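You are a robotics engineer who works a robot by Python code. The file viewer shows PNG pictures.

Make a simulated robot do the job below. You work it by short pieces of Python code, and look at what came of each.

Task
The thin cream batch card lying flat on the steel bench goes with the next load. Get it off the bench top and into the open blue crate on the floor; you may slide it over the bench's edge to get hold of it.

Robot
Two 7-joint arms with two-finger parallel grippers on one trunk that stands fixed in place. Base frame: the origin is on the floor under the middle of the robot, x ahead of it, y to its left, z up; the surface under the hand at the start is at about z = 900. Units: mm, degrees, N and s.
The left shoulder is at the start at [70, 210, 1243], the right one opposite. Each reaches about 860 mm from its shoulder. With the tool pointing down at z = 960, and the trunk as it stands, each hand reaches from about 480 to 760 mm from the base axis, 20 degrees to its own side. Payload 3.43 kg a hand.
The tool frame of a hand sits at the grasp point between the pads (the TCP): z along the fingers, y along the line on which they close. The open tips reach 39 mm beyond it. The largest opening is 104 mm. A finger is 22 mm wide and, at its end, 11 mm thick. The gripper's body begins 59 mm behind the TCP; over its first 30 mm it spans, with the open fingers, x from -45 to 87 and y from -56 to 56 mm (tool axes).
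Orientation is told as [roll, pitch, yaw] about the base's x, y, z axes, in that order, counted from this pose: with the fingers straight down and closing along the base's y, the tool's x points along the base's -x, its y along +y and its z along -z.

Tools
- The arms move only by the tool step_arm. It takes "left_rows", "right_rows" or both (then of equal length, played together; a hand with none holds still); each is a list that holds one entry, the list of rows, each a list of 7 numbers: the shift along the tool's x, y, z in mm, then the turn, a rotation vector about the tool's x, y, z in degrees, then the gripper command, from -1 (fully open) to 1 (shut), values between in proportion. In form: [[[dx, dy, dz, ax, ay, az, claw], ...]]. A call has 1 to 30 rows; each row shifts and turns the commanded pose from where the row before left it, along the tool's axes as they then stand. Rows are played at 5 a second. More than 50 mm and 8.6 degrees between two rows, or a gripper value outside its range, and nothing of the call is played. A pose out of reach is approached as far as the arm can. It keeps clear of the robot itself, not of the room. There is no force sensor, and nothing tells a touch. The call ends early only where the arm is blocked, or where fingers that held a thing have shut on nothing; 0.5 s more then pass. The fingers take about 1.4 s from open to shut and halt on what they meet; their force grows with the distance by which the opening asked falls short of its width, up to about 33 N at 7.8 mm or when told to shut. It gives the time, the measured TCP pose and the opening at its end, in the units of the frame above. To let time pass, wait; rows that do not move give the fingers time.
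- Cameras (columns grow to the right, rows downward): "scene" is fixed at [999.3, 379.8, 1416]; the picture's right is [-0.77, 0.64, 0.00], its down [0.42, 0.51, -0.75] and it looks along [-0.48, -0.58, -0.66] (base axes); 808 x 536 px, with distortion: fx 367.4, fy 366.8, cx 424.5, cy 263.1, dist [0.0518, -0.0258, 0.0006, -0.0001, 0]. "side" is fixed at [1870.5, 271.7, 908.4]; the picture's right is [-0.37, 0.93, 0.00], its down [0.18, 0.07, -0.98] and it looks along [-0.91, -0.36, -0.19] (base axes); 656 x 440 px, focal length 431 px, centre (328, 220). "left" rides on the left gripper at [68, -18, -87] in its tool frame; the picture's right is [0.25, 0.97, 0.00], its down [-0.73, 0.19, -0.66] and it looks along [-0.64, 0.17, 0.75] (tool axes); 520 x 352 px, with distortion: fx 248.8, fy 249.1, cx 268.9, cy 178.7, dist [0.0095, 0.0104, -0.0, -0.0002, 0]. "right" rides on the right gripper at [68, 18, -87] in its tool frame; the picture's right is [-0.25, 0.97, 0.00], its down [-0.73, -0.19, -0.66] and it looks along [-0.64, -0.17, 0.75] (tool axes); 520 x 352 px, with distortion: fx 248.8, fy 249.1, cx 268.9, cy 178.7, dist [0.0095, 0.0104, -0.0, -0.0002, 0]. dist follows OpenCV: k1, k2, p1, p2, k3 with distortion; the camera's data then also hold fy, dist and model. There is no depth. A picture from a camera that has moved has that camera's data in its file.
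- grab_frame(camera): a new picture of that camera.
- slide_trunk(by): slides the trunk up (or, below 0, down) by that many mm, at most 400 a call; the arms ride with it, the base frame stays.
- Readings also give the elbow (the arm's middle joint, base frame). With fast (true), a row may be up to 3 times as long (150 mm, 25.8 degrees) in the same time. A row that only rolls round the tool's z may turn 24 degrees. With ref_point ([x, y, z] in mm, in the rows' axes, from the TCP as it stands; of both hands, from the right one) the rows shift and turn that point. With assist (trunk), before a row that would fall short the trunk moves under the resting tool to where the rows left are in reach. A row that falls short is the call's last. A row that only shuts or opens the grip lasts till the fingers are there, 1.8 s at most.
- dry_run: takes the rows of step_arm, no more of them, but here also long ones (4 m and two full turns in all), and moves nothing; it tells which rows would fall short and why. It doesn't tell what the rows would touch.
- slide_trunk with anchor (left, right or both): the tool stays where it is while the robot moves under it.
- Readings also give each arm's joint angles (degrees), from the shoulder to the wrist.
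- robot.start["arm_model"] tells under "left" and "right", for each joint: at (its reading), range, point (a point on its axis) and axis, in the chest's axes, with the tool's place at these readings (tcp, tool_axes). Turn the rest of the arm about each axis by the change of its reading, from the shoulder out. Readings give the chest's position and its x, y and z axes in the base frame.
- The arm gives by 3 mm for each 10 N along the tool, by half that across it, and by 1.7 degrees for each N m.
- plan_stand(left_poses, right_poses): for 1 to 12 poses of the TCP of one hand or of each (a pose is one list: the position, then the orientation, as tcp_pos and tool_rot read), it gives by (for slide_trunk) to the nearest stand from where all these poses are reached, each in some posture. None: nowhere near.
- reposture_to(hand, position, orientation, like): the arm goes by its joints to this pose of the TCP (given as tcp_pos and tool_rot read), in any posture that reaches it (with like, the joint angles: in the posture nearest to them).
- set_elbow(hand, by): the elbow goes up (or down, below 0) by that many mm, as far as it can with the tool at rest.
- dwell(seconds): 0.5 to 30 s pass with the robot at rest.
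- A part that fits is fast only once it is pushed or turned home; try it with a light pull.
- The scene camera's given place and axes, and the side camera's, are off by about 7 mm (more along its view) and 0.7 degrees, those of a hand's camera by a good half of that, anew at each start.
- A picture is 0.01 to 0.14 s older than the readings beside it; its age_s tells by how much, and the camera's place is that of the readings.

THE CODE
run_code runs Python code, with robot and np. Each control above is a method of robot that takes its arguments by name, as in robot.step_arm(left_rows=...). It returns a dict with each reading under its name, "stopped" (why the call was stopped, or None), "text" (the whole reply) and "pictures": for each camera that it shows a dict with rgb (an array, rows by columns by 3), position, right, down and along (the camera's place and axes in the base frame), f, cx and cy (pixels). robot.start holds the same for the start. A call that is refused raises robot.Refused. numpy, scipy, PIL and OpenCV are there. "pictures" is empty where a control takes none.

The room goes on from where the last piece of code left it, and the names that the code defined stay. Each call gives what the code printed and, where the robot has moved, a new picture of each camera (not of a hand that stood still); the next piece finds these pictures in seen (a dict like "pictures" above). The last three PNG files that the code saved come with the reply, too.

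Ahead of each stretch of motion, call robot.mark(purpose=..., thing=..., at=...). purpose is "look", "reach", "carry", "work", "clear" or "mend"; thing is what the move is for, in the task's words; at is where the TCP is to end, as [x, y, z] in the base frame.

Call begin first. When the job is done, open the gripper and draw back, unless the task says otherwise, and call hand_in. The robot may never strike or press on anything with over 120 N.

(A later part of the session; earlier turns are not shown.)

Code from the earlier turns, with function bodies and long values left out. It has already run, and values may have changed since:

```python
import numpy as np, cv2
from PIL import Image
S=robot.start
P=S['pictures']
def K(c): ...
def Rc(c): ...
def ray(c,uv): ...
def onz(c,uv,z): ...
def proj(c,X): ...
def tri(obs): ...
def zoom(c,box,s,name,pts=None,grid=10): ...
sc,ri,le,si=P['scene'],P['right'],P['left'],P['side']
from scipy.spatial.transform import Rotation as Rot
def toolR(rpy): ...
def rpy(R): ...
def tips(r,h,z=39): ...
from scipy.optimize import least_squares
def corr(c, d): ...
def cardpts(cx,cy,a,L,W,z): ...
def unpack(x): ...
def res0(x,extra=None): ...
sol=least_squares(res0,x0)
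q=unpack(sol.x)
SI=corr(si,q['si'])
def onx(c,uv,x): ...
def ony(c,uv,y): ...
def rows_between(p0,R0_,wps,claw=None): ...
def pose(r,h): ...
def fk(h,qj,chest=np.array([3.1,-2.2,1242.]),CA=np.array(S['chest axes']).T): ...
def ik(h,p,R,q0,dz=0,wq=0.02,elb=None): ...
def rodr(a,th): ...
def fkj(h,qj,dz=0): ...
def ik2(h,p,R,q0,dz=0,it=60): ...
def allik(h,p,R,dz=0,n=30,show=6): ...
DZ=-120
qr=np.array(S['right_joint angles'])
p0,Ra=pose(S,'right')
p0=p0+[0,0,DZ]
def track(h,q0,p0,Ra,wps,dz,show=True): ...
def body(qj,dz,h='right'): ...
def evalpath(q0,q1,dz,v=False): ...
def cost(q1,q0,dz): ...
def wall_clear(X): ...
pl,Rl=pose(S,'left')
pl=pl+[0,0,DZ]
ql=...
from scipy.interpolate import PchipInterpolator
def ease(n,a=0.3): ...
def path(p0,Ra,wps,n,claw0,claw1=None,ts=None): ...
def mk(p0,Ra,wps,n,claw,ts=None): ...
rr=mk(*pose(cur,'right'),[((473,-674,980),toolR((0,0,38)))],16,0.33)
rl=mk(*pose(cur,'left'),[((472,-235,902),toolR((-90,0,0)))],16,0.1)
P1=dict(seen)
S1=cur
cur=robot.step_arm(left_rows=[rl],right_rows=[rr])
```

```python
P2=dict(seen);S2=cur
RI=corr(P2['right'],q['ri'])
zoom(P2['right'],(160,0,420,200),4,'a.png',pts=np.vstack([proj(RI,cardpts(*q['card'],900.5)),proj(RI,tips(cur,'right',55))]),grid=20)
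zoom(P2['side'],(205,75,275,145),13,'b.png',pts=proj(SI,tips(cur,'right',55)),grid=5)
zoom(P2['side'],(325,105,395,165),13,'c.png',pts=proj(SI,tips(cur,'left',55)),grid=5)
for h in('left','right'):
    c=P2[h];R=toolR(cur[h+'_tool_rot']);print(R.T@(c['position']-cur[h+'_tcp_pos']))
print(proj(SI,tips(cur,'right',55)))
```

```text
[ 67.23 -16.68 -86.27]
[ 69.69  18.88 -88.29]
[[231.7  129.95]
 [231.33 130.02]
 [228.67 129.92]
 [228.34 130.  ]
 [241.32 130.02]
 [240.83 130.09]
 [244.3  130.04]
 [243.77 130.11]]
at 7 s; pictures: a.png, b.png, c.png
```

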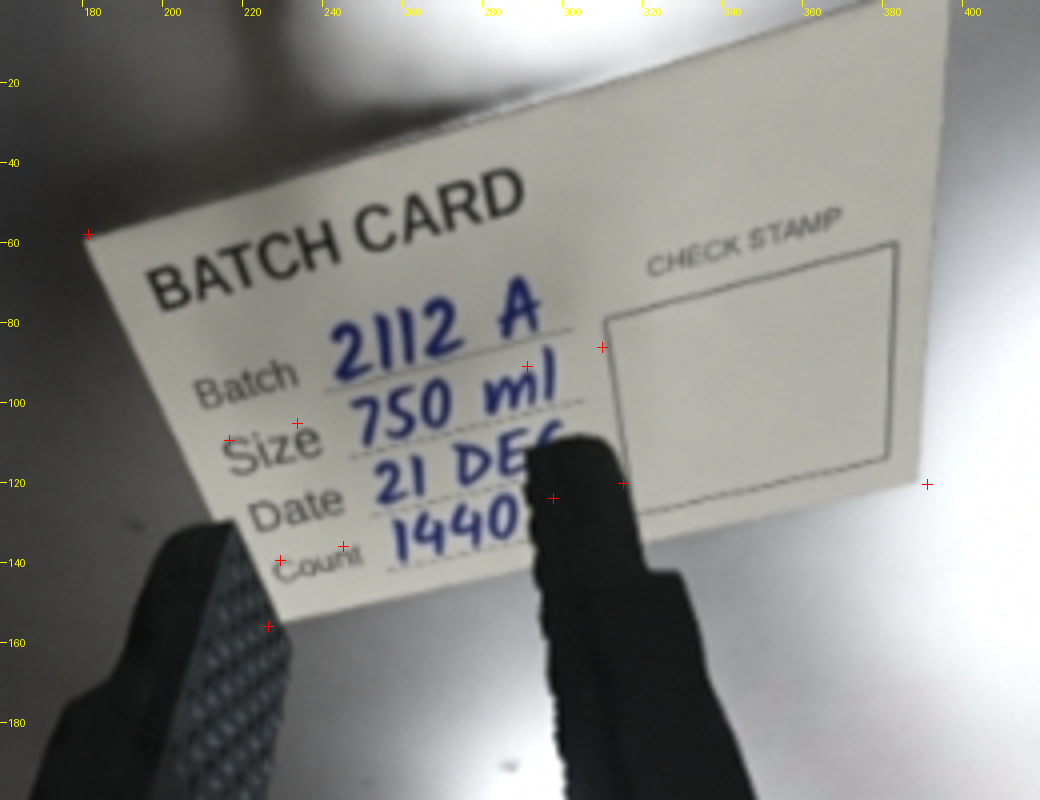

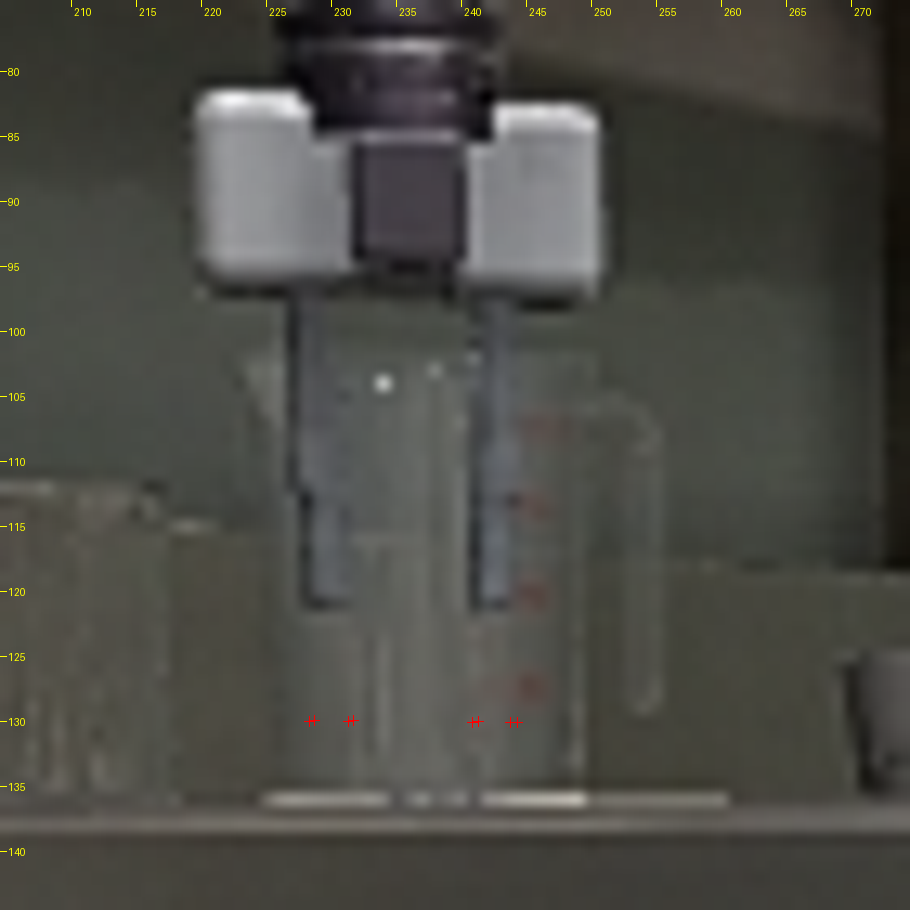

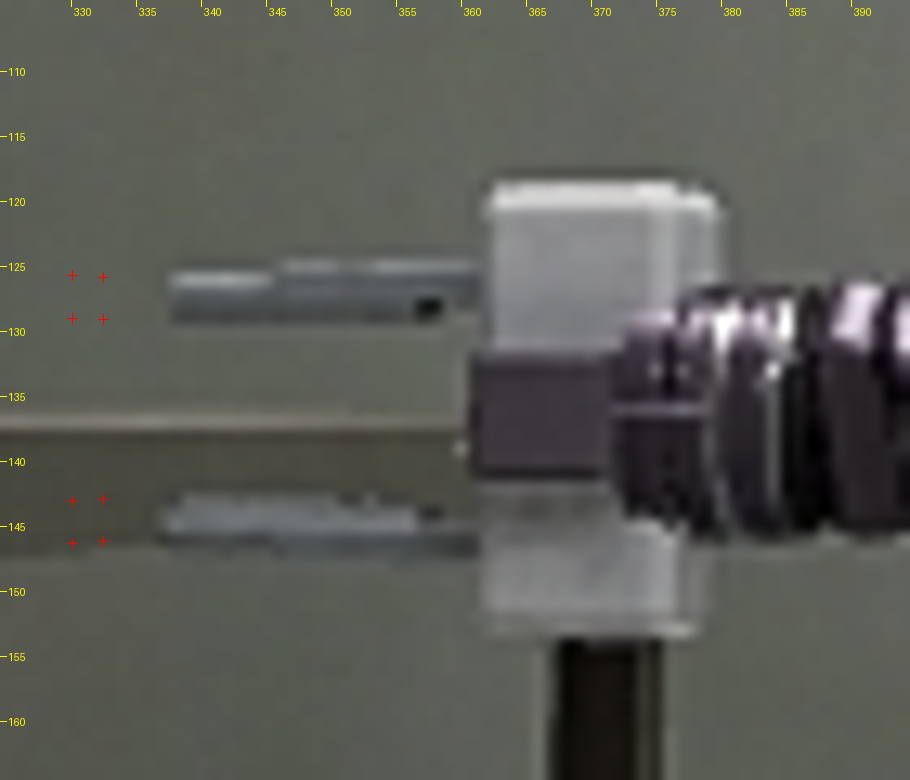

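```python
def multi(items,name):
    ims=[]
    for c,box,s in items:
        zoom(c,box,s,'/tmp/t.png',grid=5);ims.append(Image.open('/tmp/t.png').copy())
    W=sum(i.width for i in ims);H=max(i.height for i in ims);o=Image.new('RGB',(W,H));x=0
    for i in ims:o.paste(i,(x,0));x+=i.width
    o.save(name)
multi([(ri,(145,122,190,172),12),(ri,(345,75,390,125),12)],'a.png')
multi([(P2['right'],(197,122,242,172),12),(P2['right'],(280,100,325,150),12)],'b.png')
multi([(P1['right'],(150,185,230,280),8),(P2['right'],(170,45,200,75),10),(P2['right'],(375,105,405,135),10)],'c.png')
for r_,Pp in((S,P),(S1,P1),(S2,P2)):
  for h in('left','right'):
    c=Pp[h];R=toolR(r_[h+'_tool_rot']);print(h,R.T@(c['position']-r_[h+'_tcp_pos']),c['position'],r_[h+'_tcp_pos'],fk(h,r_[h+'_joint angles'],np.array(r_['chest position']),np.array(r_['chest axes']).T)[0])
```

```text
left [ 67.5 -20.2 -88.4] [ 447.2  -25.1 1266.1] [514.7, -4.9, 1177.7] [ 509.82   -2.17 1179.99]
right [ 70.95  18.75 -85.64] [ 259.4 -480.2 1192.5] [330.2, -498.8, 1106.7] [ 323.6  -496.59 1107.68]
left [ 69.  -17.5 -87.2] [ 445.2  -22.2 1146.1] [514.2, -4.7, 1058.9] [ 509.59   -2.22 1062.35]
right [ 68.85  18.85 -87.25] [ 259.8 -481.4 1073.3] [328.5, -500.1, 985.9] [ 324.11 -497.49  989.12]
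left [ 67.23 -16.68 -86.27] [ 402.7 -147.7  920.4] [469.6, -234.2, 903.6] [ 466.67 -232.6   905.7 ]
right [ 69.69  18.88 -88.29] [ 404.2 -700.3 1068.2] [471.0, -672.3, 980.1] [ 466.91 -671.06  985.39]
at 7 s; pictures: b.png, t.png, c.png
```

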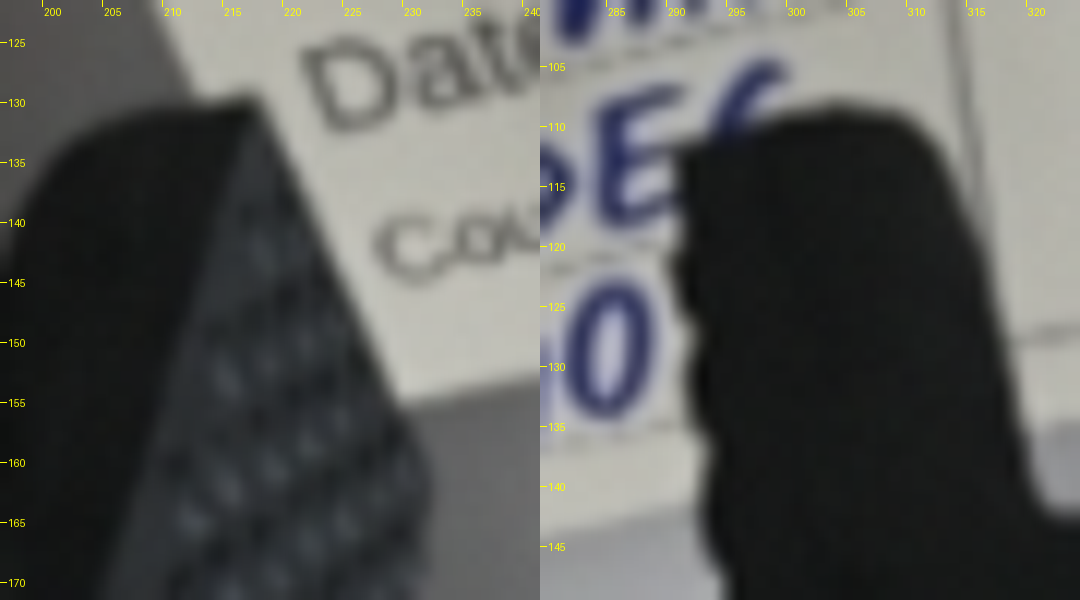

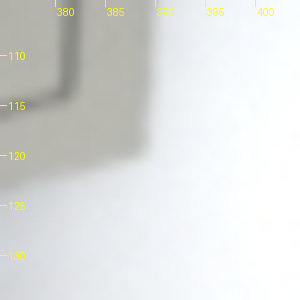

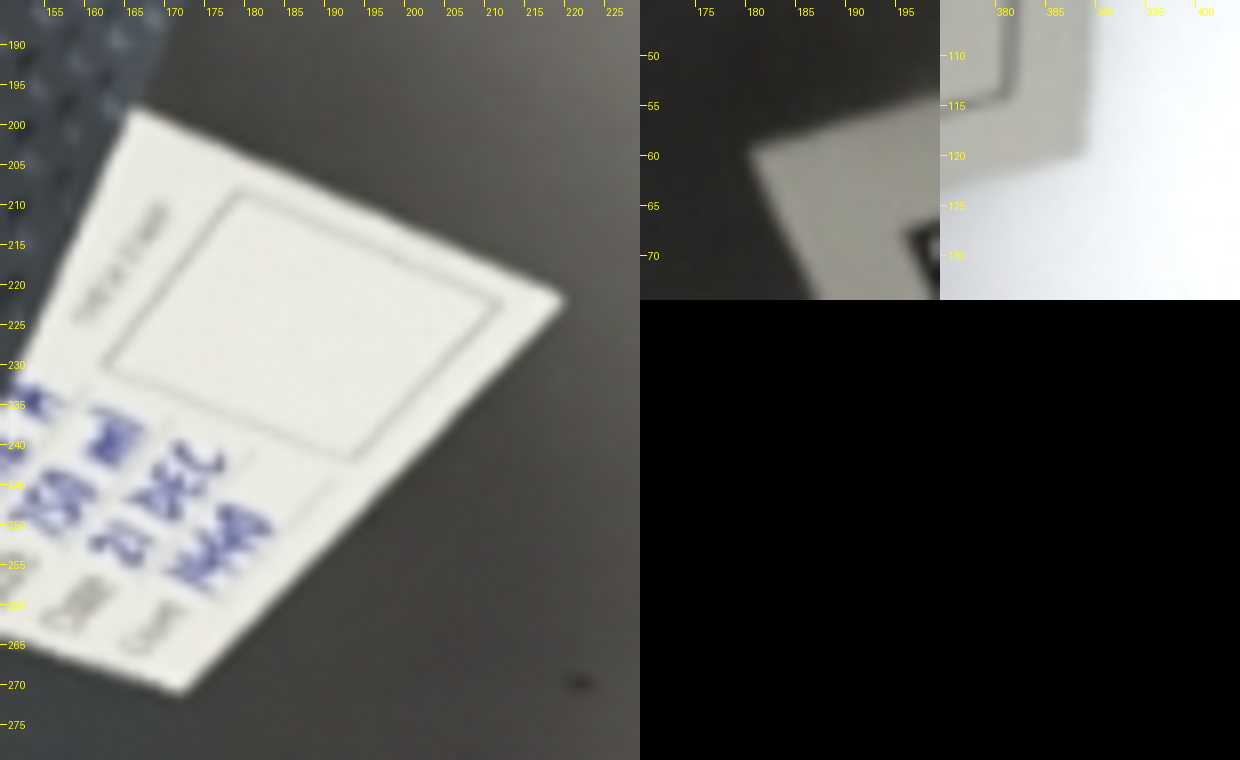

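View /workdir/runs/start0/a.png

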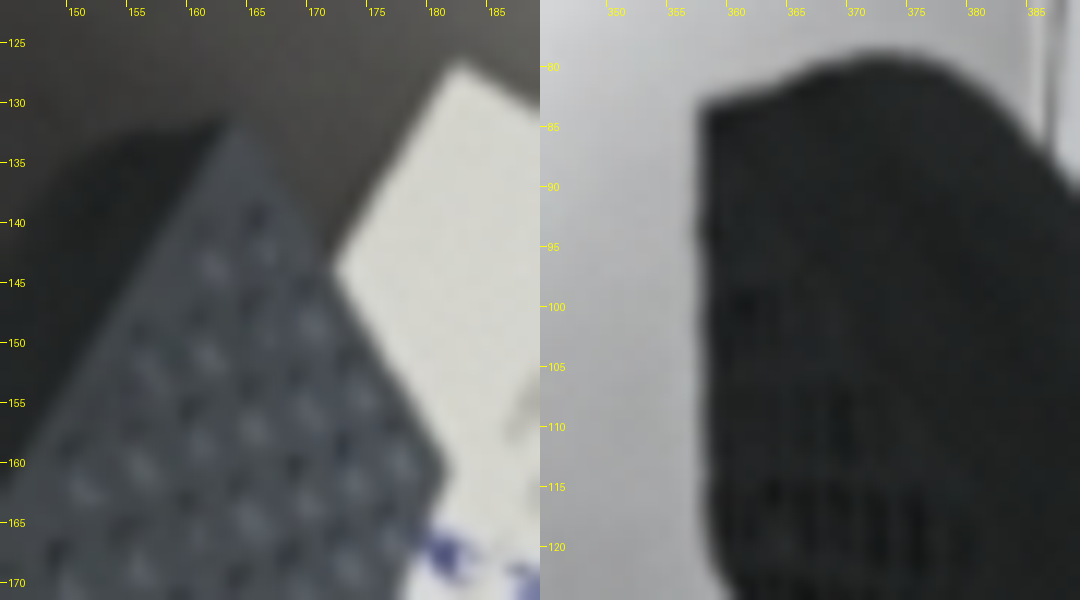

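```python
def toolcam(h,pos):
    c=dict(P[h]);R=toolR(S[h+'_tool_rot']);M=R.T@Rc(c)
    c['position']=np.array(pos,float);c['right'],c['down'],c['along']=M.T;return c
def res1(x):
    q=unpack(x);r=res0(x);e=x[38:]
    dl,w,zt,ztl=e[:4]
    def o(c,X,uv,s): r.extend(((proj(c,X)-np.array(uv))/s).ravel())
    def jit(c,d): c=dict(c);c['position']=c['position']+d;return c
    cp=cardpts(*q['card'],q['zb']+.5)
    c1=corr(jit(P1['right'],e[4:7]),q['ri']);c2=corr(jit(P2['right'],e[7:10]),q['ri']);r.extend(e[4:13]/.6)
    o(c1,cp[2:],[(220.6,221.9),(172,271.6)],.4)
    o(c2,cp[[0,2]],[(180.3,59.3),(389.3,120)],.4)
    def line(c,i,j,uv,s):
        pp=proj(c,np.linspace(cp[i],cp[j],40));k=np.argmin(np.linalg.norm(pp[:-1]-uv,axis=1));t=pp[k+1]-pp[k];t/=np.linalg.norm(t);d=np.array(uv)-pp[k];r.append((d[0]*t[1]-d[1]*t[0])/s)
    line(c2,0,3,(212.4,129),.4);line(c2,2,3,(231,155.1),.4);line(c2,1,2,(396.5,2),.6);line(c2,0,1,(375,.5),.6)
    tc=corr(toolcam('right',np.array([69,18.4,-87])+e[10:13]),q['ri'])
    o(tc,[[w,-52-dl,39],[-w,-52-dl,39],[w,52+dl,39],[-w,52+dl,39]],[(163.7,130.8),(182,160.8),(357.5,82.7),(358,120)],.6)
    o(tc,[[w,-17.5-dl,zt],[-w,-17.5-dl,zt],[w,17.5+dl,zt]],[(218,129.2),(232.7,161),(290.3,111.9)],.6)
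    s_=corr(si,q['si']);T=tips(S2,'right',zt);o(s_,[T[:4].mean(0),T[4:].mean(0)],[(229.6,121.3),(242.2,121.3)],.5)
    T=tips(S2,'left',ztl);o(s_,[T[[0,2]].mean(0),T[[4,6]].mean(0)],[(337.6,127.4),(337,144.7)],.6)
    return r
x1=np.r_[sol.x,1.5,11,23,27,np.zeros(9)]
sol1=least_squares(res1,x1);q=unpack(sol1.x);cov=np.linalg.inv(sol1.jac.T@sol1.jac)
print(q,sol1.x[38:],sol1.cost,len(sol1.fun));print(np.sqrt(np.diag(cov))[24:])
g=np.zeros(len(x1));g[24]=1;g[40]=1;print('contact z',g@sol1.x+.5,np.sqrt(g@cov@g));print(np.round(sol1.fun[97:],1))
print(np.degrees(q['card'][2]))
```

```text
{'sc': array([-5.76, -2.8 , -0.36,  0.23, -0.35,  0.43]), 'si': array([-1.66,  1.53,  0.26, -0.03, -0.49, -0.32]), 'ri': array([ 4.52,  0.88,  3.92,  0.11, -0.14, -0.03]), 'le': array([ 0.66,  0.99,  1.8 , -0.24,  0.13,  0.05]), 'zb': np.float64(899.5272514872861), 'ye': np.float64(-371.6558699838621), 'k': np.float64(0.0006239570196930696), 'card': array([ 460.8 , -653.64,    2.24,  128.12,   76.55]), 'cr': array([ 514.22, -165.31,    0.37,  400.21,  298.53,  164.88])} [ 0.9  10.46 25.86 28.   -0.16  0.64 -0.71  0.1   0.35  0.47  0.1   0.47
  0.23] 19.436986082923557 140
[0.85 0.77 0.   0.71 0.74 0.   0.56 0.39 3.67 2.85 0.01 5.65 3.55 4.19
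 0.27 0.15 0.45 1.78 0.5  0.46 0.46 0.49 0.53 0.53 0.57 0.52 0.56]
contact z 925.8838943996557 0.9327123664165515
[-0.3  1.1 -1.2  0.2  0.6  0.8  0.2  0.8  0.4  0.3 -0.6  0.4 -0.3 -0.4
  0.4 -0.3  0.7 -0.4  0.3 -0.9 -0.4  0.8  0.3 -0.  -1.4 -0.1  0.   0.8
  0.5 -0.2 -0.2 -0.4  0.8 -0.4 -0.4 -0.   0.5 -0.1  0.9 -0.4 -0.4  0.4
 -0.1]
128.1849741846992
at 7 s; pictures: none, as the robot has not moved
```

```python
SC=corr(sc,q['sc']);SI=corr(si,q['si'])
p,R=pose(cur,'right');p=np.array([470.2,-672.4,980.6])
robot.mark(purpose='reach',thing='batch card',at=[474,-671,923])
tgt=np.array([474.3,-671,923.]);Rt=toolR((0,0,38.1));rv=Rot.from_matrix(R.T@Rt).as_rotvec()
fr=np.cumsum([6,12,14,11,7,4,2.2,1.4]);fr/=fr[-1]
rr=rows_between(p,R,[(p+(tgt-p)*[min(1,s/.75),min(1,s/.75),s],R@Rot.from_rotvec(rv*min(1,s/.75)).as_matrix(),0.33) for s in fr])
cur=robot.step_arm(right_rows=[rr]);print(cur['text'])
def camtcp(r,h):
    c=r['pictures'][h] if h in r['pictures'] else robot.grab_frame(camera=h)['pictures'][h]
    return c['position']-toolR(r[h+'_tool_rot'])@np.array([68,18 if h=='right' else -18,-87])
print(camtcp(cur,'right'))
print(fk('right',cur['right_joint angles'],np.array(cur['chest position']),np.array(cur['chest axes']).T)[0])
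c=robot.grab_frame(camera='side')['pictures']['side']
zoom(c,(205,85,275,155),13,'b.png',grid=5)
```

```text
clock: 8.3
left_tcp_pos: [469.5, -233.8, 903.7]
left_tool_rot: [-90.0, 0.1, -0.2]
left_opening: 47.1
left_joint angles: [46.2, 7.6, -61.8, 86.8, -28.5, 10.4, 134.5]
left_elbow: [336.5, 227.1, 883.9]
right_tcp_pos: [475.9, -670.5, 926.6]
right_tool_rot: [-0.1, 0.0, 38.1]
right_opening: 34.9
right_joint angles: [-57.4, 133.1, -3.8, 46.9, -41.1, 59.2, 61.3]
right_elbow: [288.2, -468.8, 1228.2]
right joints allow a turn about the tool's z of: [120.0, -310.0]
trunk travel left (down, up): [-617.0, 323.0]
chest position: [3.5, -2.8, 1122.9]
chest axes: [[1.0, 0.0, -0.0034], [0.0, 1.0, 0.0019], [0.0034, -0.0019, 1.0]]
[ 474.81 -670.73  927.33]
[ 471.66 -669.23  930.71]
at 8 s; pictures: scene, right, side, b.png
```

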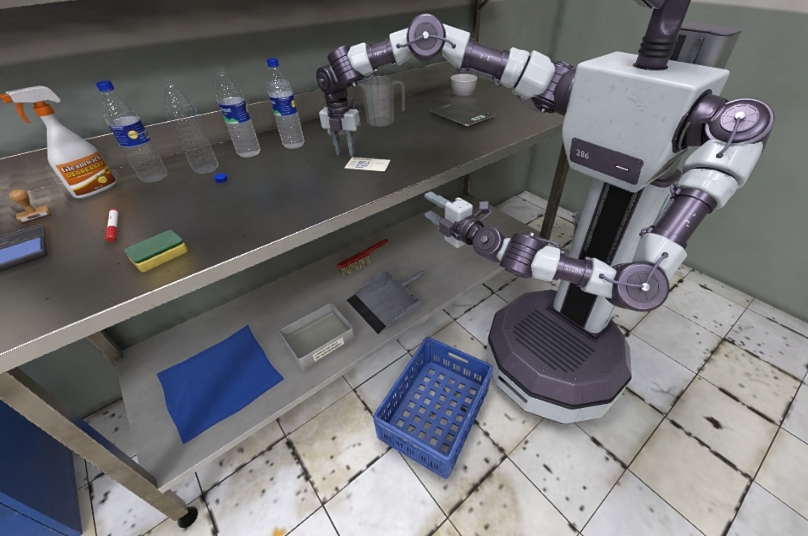

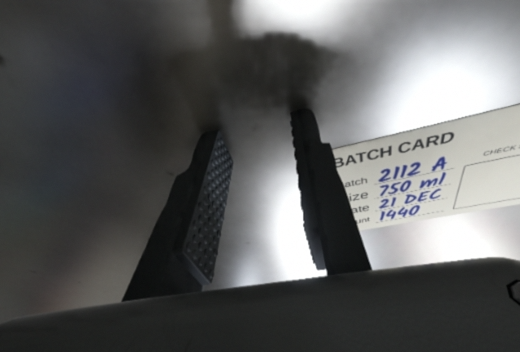

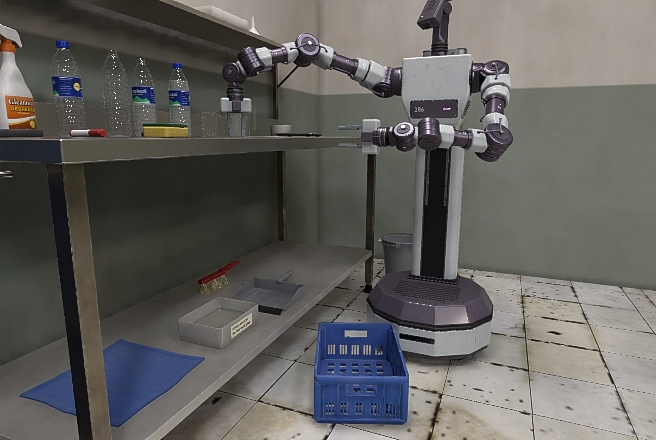

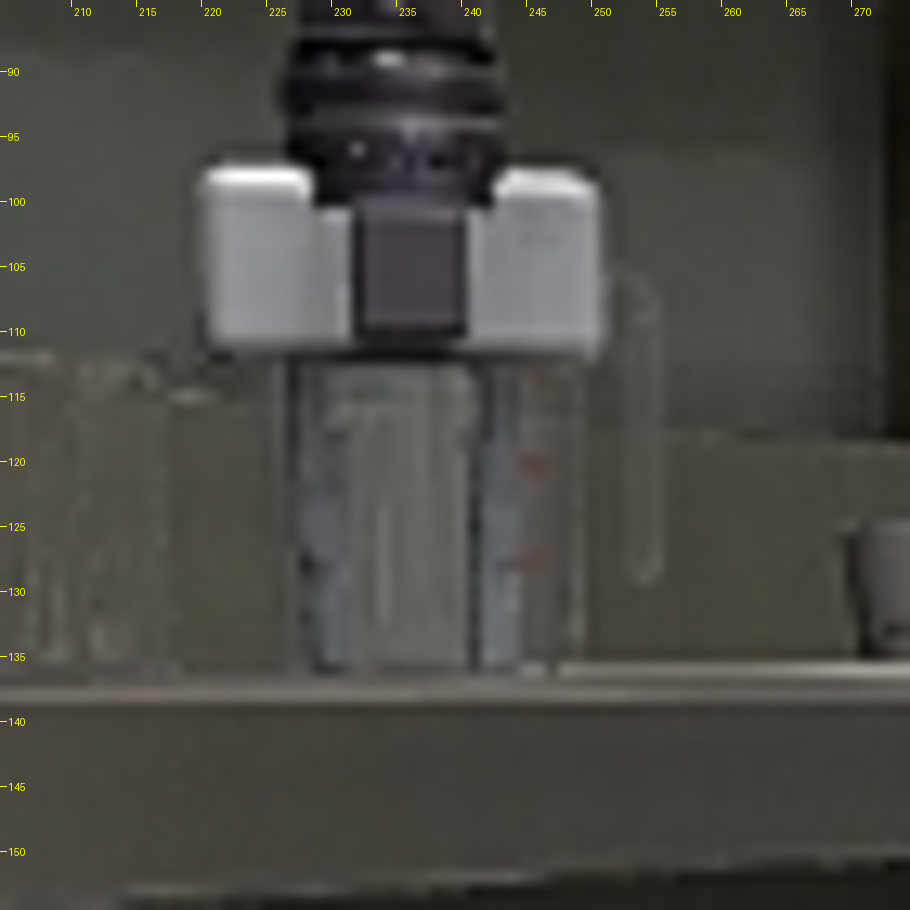

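```python
P3=dict(seen);S3=cur
zoom(P3['scene'],(320,130,410,190),11,'a.png',grid=5)
zoom(P3['right'],(280,80,520,250),4,'b.png',grid=10)
```

```text
at 8 s; pictures: a.png, b.png
```

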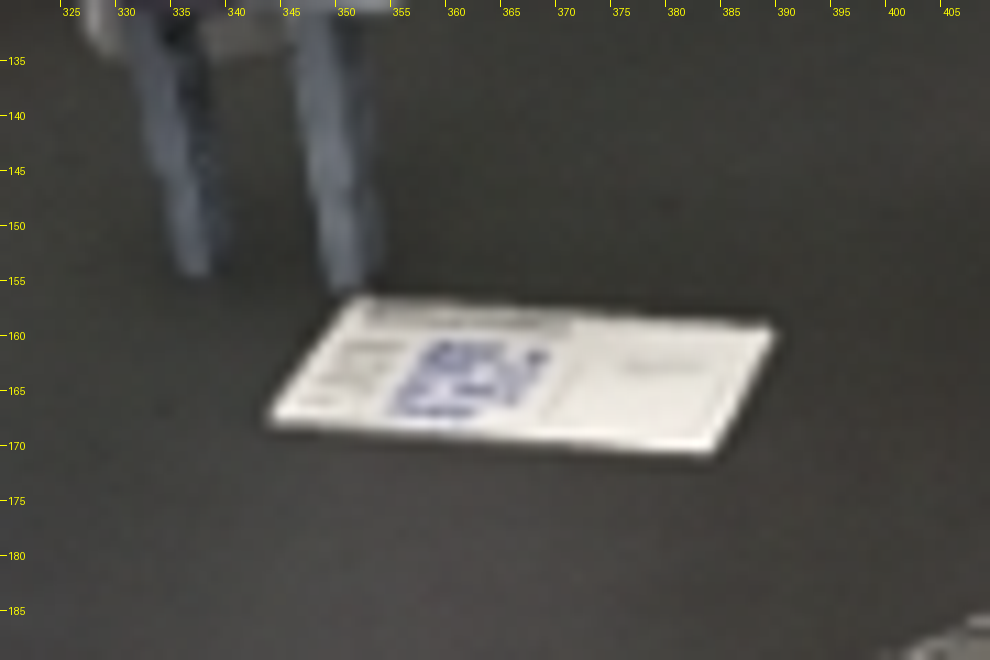

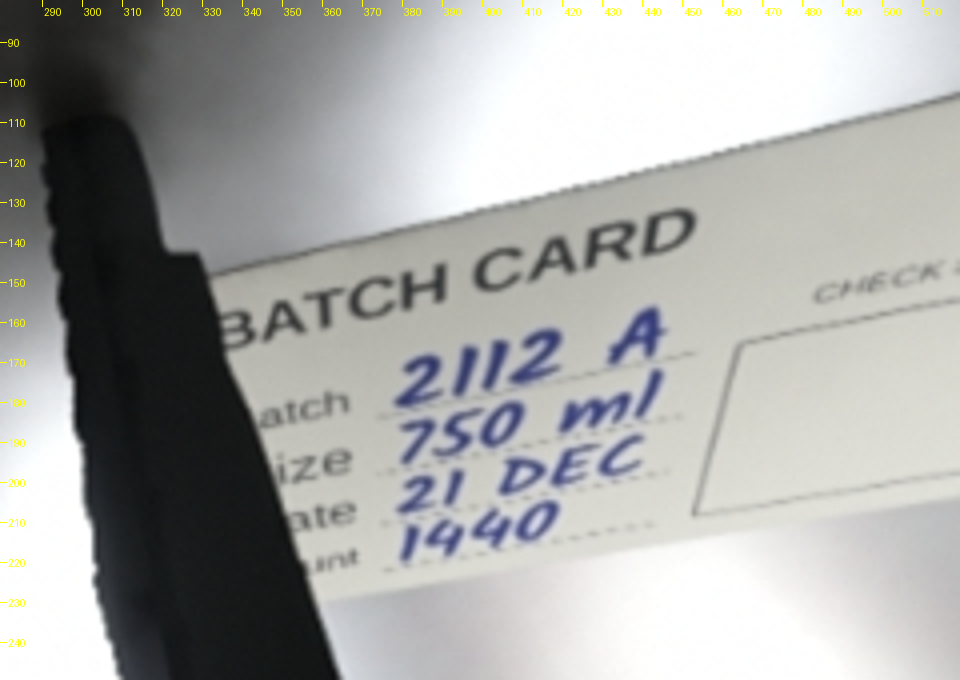

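```python
CL,CW=128.,76.5
def fitcard(obs,x0):
    def f(x):
        cp=cardpts(x[0],x[1],np.radians(x[2]),CL,CW,900.)
        return np.concatenate([(proj(c,cp[i])[0]-uv) for c,i,uv in obs])
    s=least_squares(f,x0);return s.x,np.round(s.fun,1)
cx_,r_=fitcard([(SC,0,(351.6,156.2)),(SC,1,(390.3,159.3)),(SC,2,(384.2,171)),(SC,3,(343.6,168))],[460,-570,128]);print(cx_,r_)
RI=corr(P3['right'],q['ri'])
for uv in[(332,148),(519,102.5),(361,229.5),(470,211)]: 
    X=onz(RI,uv,900);a=np.radians(cx_[2]);print(X,(X[:2]-cx_[:2])@[np.sin(a),-np.cos(a)])
print(cardpts(cx_[0],cx_[1],np.radians(cx_[2]),CL,CW,900.));print(tips(cur,'right',26))
```

```text
[ 458.55 -566.22  130.3 ] [-0.   0.5  0.   0.3  0.  -0.3 -0.  -0.4]
[ 467.06 -632.16  900.  ] -36.161830824184925
[ 411.81 -567.13  900.  ] -36.23383810119188
[ 518.64 -574.4   900.  ] 40.53605829340765
[ 473.5  -521.27  900.  ] 40.47180592088671
[[ 470.77 -639.77  900.  ]
 [ 387.98 -542.15  900.  ]
 [ 446.33 -492.67  900.  ]
 [ 529.12 -590.29  900.  ]]
[[ 495.35 -677.48  900.63]
 [ 478.04 -691.06  900.63]
 [ 502.14 -686.14  900.65]
 [ 484.83 -699.71  900.65]
 [ 473.82 -650.02  900.57]
 [ 456.5  -663.59  900.57]
 [ 467.03 -641.36  900.55]
 [ 449.72 -654.93  900.55]]
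at 8 s; pictures: none, as the robot has not moved
```

```python
p,R=pose(cur,'right');p=np.array([475,-670.7,924.])
robot.mark(purpose='mend',thing='batch card',at=[474,-582,925])
rr=mk(p,R,[((475,-668,940),toolR((0,0,38.3))),((474.5,-628,947),toolR((0,0,39.3))),((474,-586,942),toolR((0,0,40.2))),((474,-582,935),toolR((0,0,40.2)))],9,0.33)
cur=robot.step_arm(right_rows=[rr]);print(cur['text']);print(camtcp(cur,'right'))
print(fk('right',cur['right_joint angles'],np.array(cur['chest position']),np.array(cur['chest axes']).T)[0])
```

```text
max step 17.9 mm 0.4 deg
clock: 10.5
left_tcp_pos: [469.9, -234.5, 903.3]
left_tool_rot: [-90.0, 0.1, -0.2]
left_opening: 47.1
left_joint angles: [46.2, 7.5, -61.8, 86.8, -28.5, 10.4, 134.5]
left_elbow: [335.4, 228.4, 887.5]
right_tcp_pos: [474.5, -580.7, 934.6]
right_tool_rot: [0.2, -0.1, 39.8]
right_opening: 35.2
right_joint angles: [-42.4, 133.1, 2.2, 73.5, -49.3, 41.9, 68.1]
right_elbow: [253.3, -468.4, 1279.7]
right joints allow a turn about the tool's z of: [120.0, -260.0]
trunk travel left (down, up): [-617.0, 323.0]
chest position: [4.0, -3.3, 1122.7]
chest axes: [[1.0, 0.0, -0.0039], [0.0, 1.0, 0.0024], [0.0039, -0.0024, 1.0]]
[ 473.49 -580.27  934.66]
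[ 470.63 -579.09  938.64]
at 10 s; pictures: scene, right, side
```

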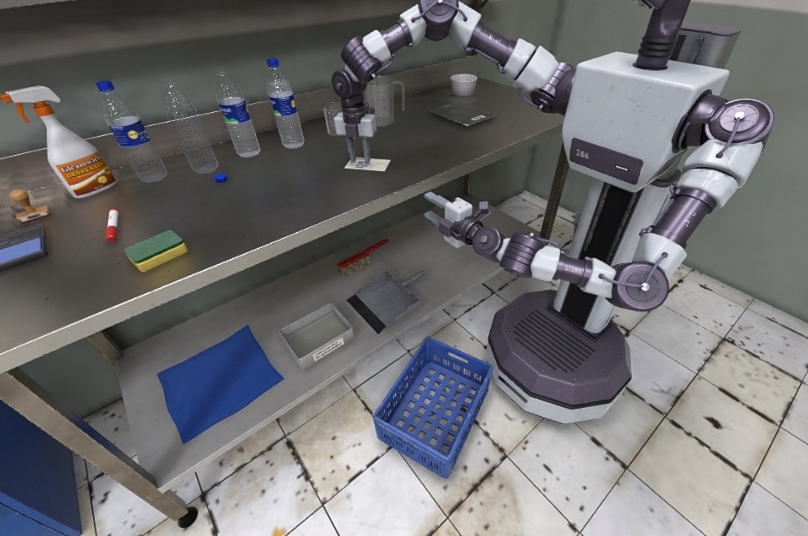

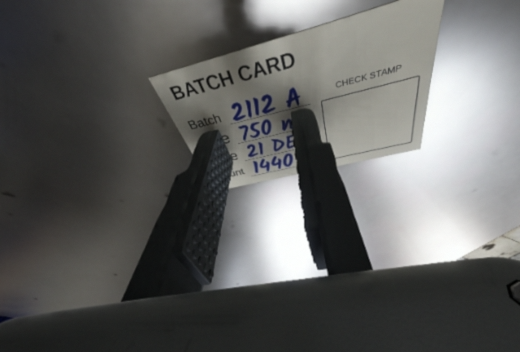

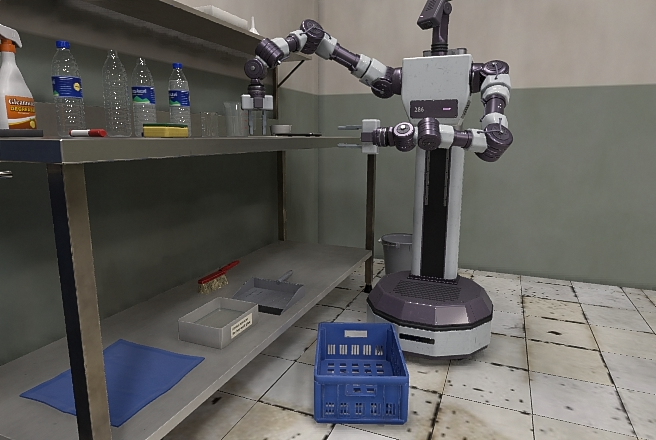

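```python
P4=dict(seen)
robot.mark(purpose='reach',thing='batch card',at=[474,-581,925])
cur=robot.step_arm(right_rows=[[[0,0,d,0,0,0,0.33] for d in(4,3.3,2.4)]]);print(cur['text']);print(camtcp(cur,'right'))
print(fk('right',cur['right_joint angles'],np.array(cur['chest position']),np.array(cur['chest axes']).T)[0])
```

```text
clock: 11.3
left_tcp_pos: [469.5, -234.1, 903.6]
left_tool_rot: [-90.0, 0.1, -0.2]
left_opening: 47.1
left_joint angles: [46.2, 7.5, -61.8, 86.8, -28.5, 10.4, 134.5]
left_elbow: [335.4, 228.4, 887.5]
right_tcp_pos: [475.4, -581.8, 928.4]
right_tool_rot: [0.1, -0.1, 39.8]
right_opening: 34.8
right_joint angles: [-43.6, 132.7, 2.7, 73.2, -48.6, 41.3, 68.4]
right_elbow: [259.8, -466.8, 1277.4]
right joints allow a turn about the tool's z of: [120.0, -270.0]
trunk travel left (down, up): [-617.0, 323.0]
chest position: [3.5, -2.8, 1122.8]
chest axes: [[1.0, -0.0001, -0.0035], [0.0001, 1.0, 0.002], [0.0035, -0.002, 1.0]]
[ 473.98 -581.49  926.19]
[ 471.41 -579.77  930.98]
at 11 s; pictures: scene, right, side
```

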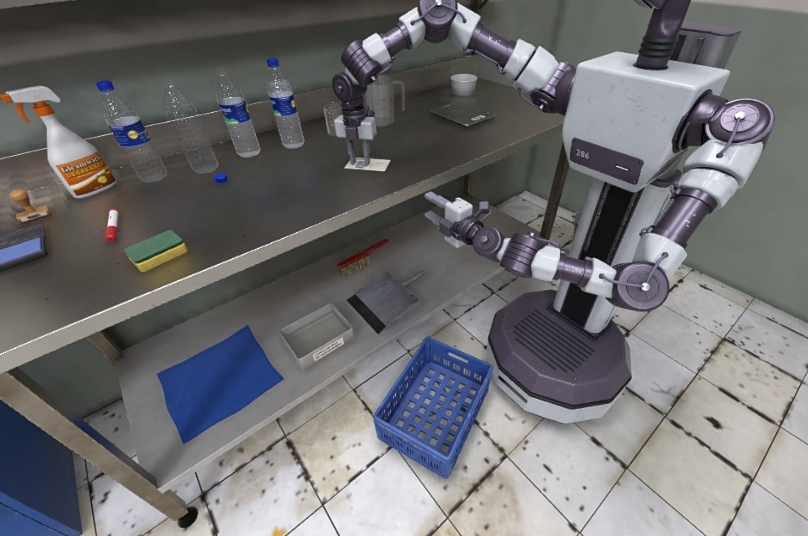

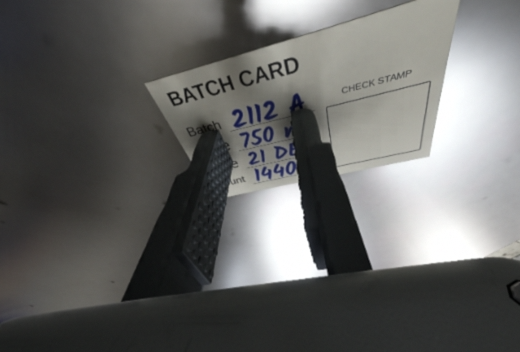

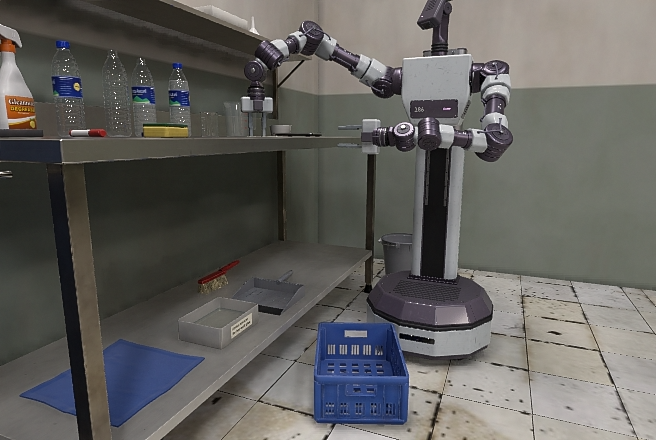

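```python
P5=dict(seen);RI=corr(P5['right'],q['ri'])
cx_,r_=fitcard([(RI,0,(144.5,83.5)),(RI,2,(429.5,155.5))],[460,-565,130]);print(cx_,r_)
p=np.array([474.3,-581.3,925.]);R=toolR((0.1,-0.07,39.9))
a=np.radians(cx_[2]);off=np.array([(p[:2]-cx_[:2])@[np.sin(a),-np.cos(a)],(p[:2]-cx_[:2])@[np.cos(a),np.sin(a)]]);print(off)
tgt=np.array([470+off[0],-389+off[1],924.6])
rr=mk(p,R,[(tgt,toolR((0,0,39.9-(cx_[2]-90))))],16,0.33)
d=robot.dry_run(right_rows=[rr])['text'];print(d,tgt)
if d.startswith('every') and abs(off[1]+22)<6:
    robot.mark(purpose='work',thing='batch card',at=[float(v) for v in tgt])
    cur=robot.step_arm(right_rows=[rr]);print(cur['text']);print(camtcp(cur,'right'))
    c=robot.grab_frame(camera='left')['pictures']['left'];zoom(c,(0,0,520,352),2,'a.png',grid=40)
```

```text
[ 459.07 -565.77  130.42] [-1.4  0.1  1.8  1.5]
[  1.53 -21.7 ]
max step 13.6 mm 3.2 deg
every row is in reach [ 471.53 -410.7   924.6 ]
clock: 15.1
left_tcp_pos: [469.5, -234.3, 903.5]
left_tool_rot: [-90.0, 0.1, -0.2]
left_opening: 47.1
left_joint angles: [46.2, 7.4, -61.9, 86.6, -28.5, 10.5, 134.4]
left_elbow: [339.3, 229.1, 886.1]
right_tcp_pos: [468.8, -411.0, 928.0]
right_tool_rot: [-0.1, 0.1, -0.2]
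right_opening: 34.6
right_joint angles: [-41.2, 132.8, 24.1, 102.7, -58.3, 24.4, 134.1]
right_elbow: [256.8, -459.3, 1291.2]
right joints allow a turn about the tool's z of: [40.0, -310.0]
trunk travel left (down, up): [-617.0, 323.0]
chest position: [3.0, -2.4, 1121.9]
chest axes: [[1.0, 0.0, -0.0032], [0.0, 1.0, 0.0018], [0.0032, -0.0018, 1.0]]
[ 469.18 -410.19  927.41]
at 15 s; pictures: scene, right, side, a.png
```

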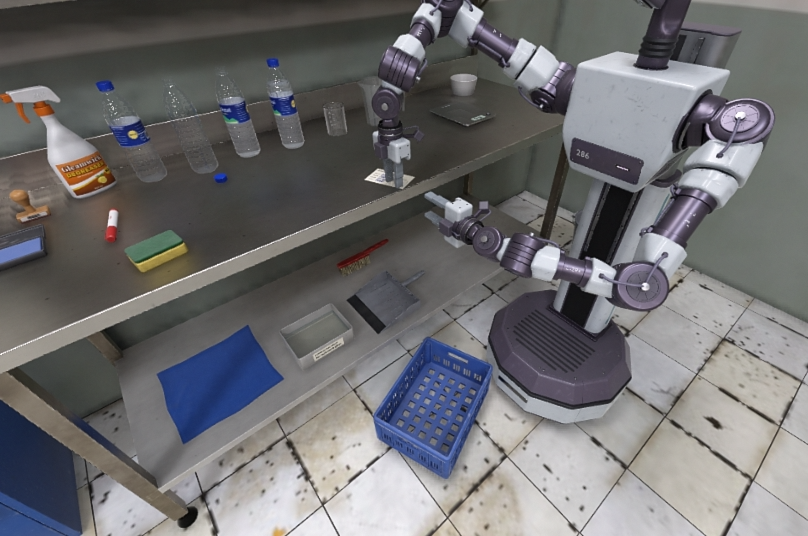

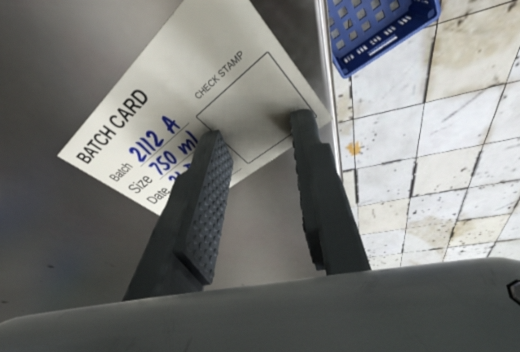

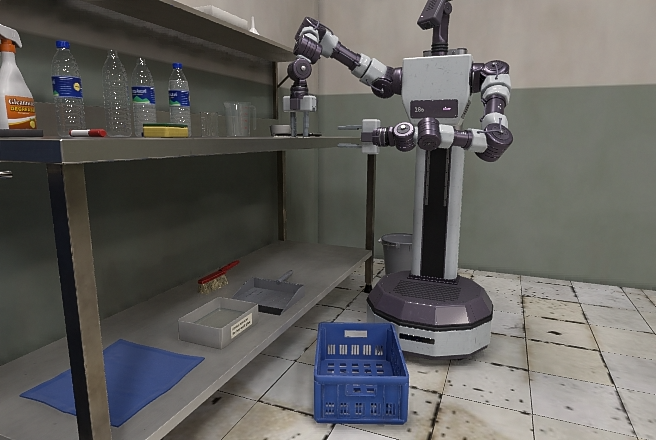

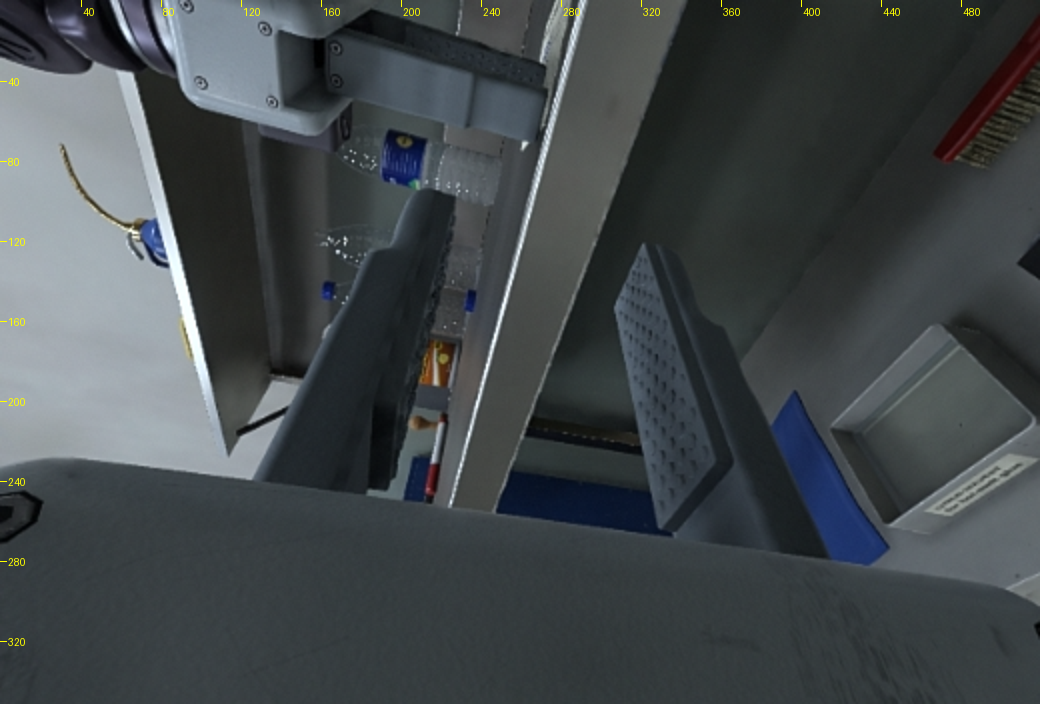

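```python
P6=dict(seen);S6=cur;RI=corr(P6['right'],q['ri'])
zoom(P6['right'],(40,0,380,230),3,'a.png',grid=20)
zoom(P6['scene'],(350,150,440,210),11,'b.png',grid=5)
cx_,r_=fitcard([(RI,0,(57,155)),(RI,2,(331,118))],[450,-450,130]);print(cx_,r_)
print(fk('right',cur['right_joint angles'],np.array(cur['chest position']),np.array(cur['chest axes']).T)[0])
for uv in[(325,5),(333,80),(341,165)]: print(onz(RI,uv,899.5))
```

```text
[ 461.45 -447.97  114.81] [-0.7  0.6  0.6  0. ]
[ 466.39 -408.28  929.81]
[ 422.91 -371.74  899.5 ]
[ 451.19 -371.38  899.5 ]
[ 500.49 -371.51  899.5 ]
at 15 s; pictures: a.png, b.png
```

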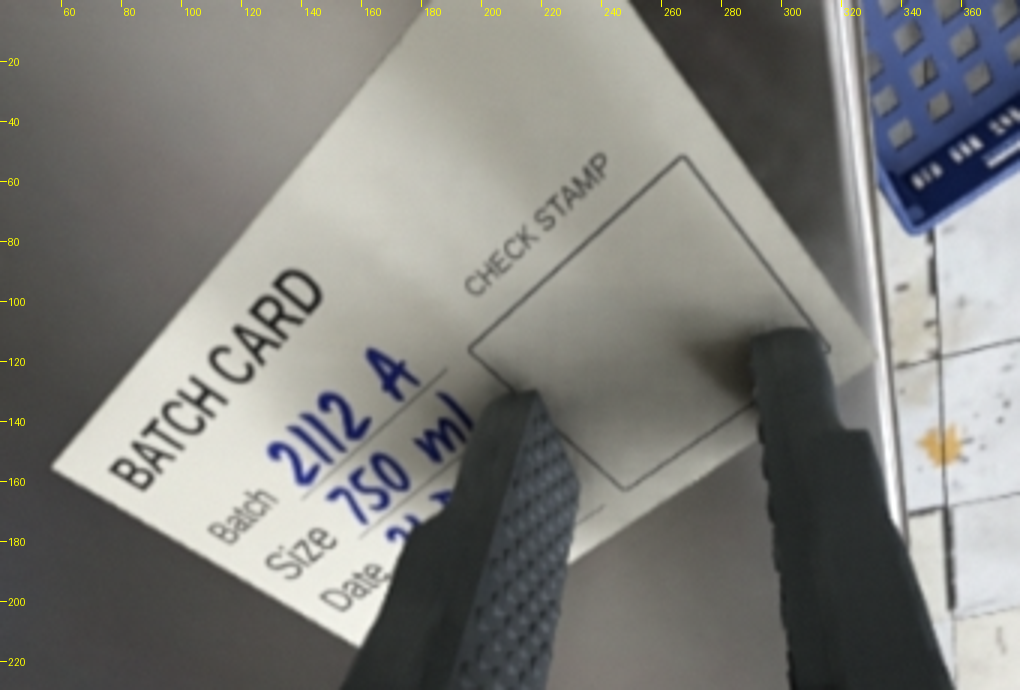

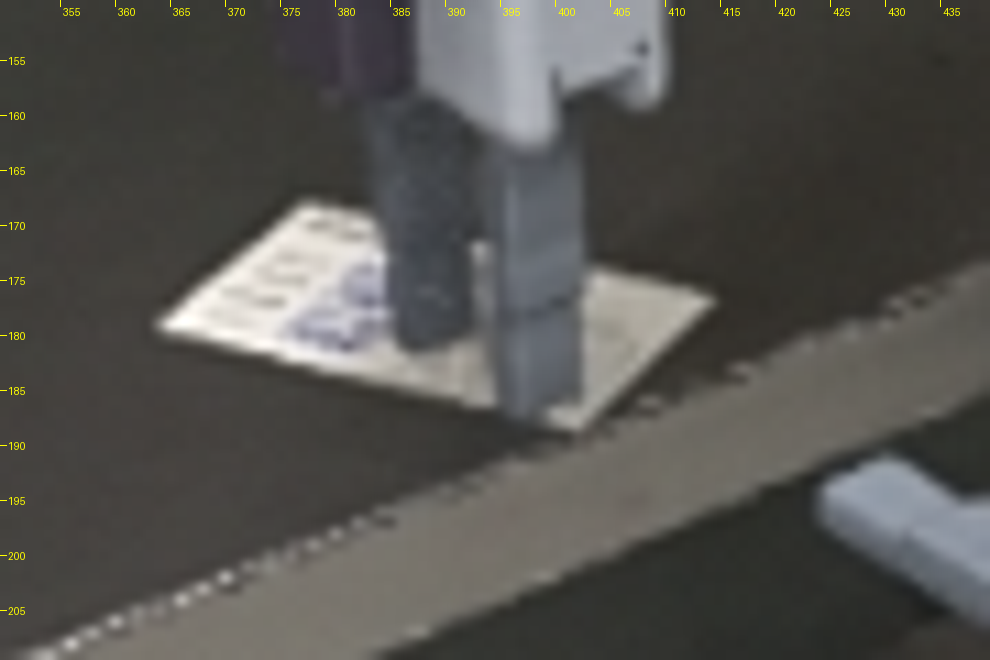

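```python
p=np.array([469.3,-410.3,924.6]);R=toolR((-0.05,0.05,-0.3));Rz=toolR((0,0,0))
rr=mk(p,R,[((469,-411.5,936),Rz),((465.5,-446,941),Rz),((462,-481,936),Rz),((462,-481.5,925.0),Rz)],11,0.33,ts=np.array([0,.17,.48,.79,1]))
r2=mk(np.array([462,-481.5,925.]),Rz,[((462,-413.5,925.),Rz)],6,0.33)
d=robot.dry_run(right_rows=[rr+r2])['text'];print(d)
if d.startswith('every'):
    robot.mark(purpose='mend',thing='batch card',at=[462,-481,925])
    cur=robot.step_arm(right_rows=[rr]);print(cur['right_tcp_pos'],camtcp(cur,'right'),fk('right',cur['right_joint angles'],np.array(cur['chest position']),np.array(cur['chest axes']).T)[0])
    c=robot.grab_frame(camera='right')['pictures']['right'];Image.fromarray(c['rgb']).save('a.png')
    robot.mark(purpose='work',thing='batch card',at=[462,-413,925])
    cur=robot.step_arm(right_rows=[r2]);print(cur['text']);print(camtcp(cur,'right'),fk('right',cur['right_joint angles'],np.array(cur['chest position']),np.array(cur['chest axes']).T)[0])
    c=robot.grab_frame(camera='left')['pictures']['left'];zoom(c,(0,0,520,352),2,'b.png',grid=40)
```

```text
max step 16.6 mm 0.2 deg
max step 14.2 mm 0.0 deg
every row is in reach
[464.0, -481.3, 927.3] [ 462.65 -482.11  928.11] [ 459.86 -479.64  930.  ]
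clock: 19.2
left_tcp_pos: [469.8, -234.1, 903.7]
left_tool_rot: [-90.0, 0.1, -0.2]
left_opening: 47.1
left_joint angles: [46.8, 7.8, -63.0, 86.7, -27.4, 10.7, 135.1]
left_elbow: [336.6, 230.3, 888.9]
right_tcp_pos: [463.8, -413.3, 928.0]
right_tool_rot: [-0.1, 0.1, -0.3]
right_opening: 35.1
right_joint angles: [-40.2, 131.9, 23.5, 103.7, -58.6, 23.9, 134.0]
right_elbow: [250.7, -466.8, 1290.8]
right joints allow a turn about the tool's z of: [40.0, -310.0]
trunk travel left (down, up): [-617.0, 323.0]
chest position: [3.2, -2.3, 1122.2]
chest axes: [[1.0, 0.0, -0.0034], [0.0, 1.0, 0.0017], [0.0034, -0.0017, 1.0]]
[ 463.65 -413.01  928.11] [ 460.9  -411.42  930.29]
at 19 s; pictures: scene, right, side, a.png, b.png
```

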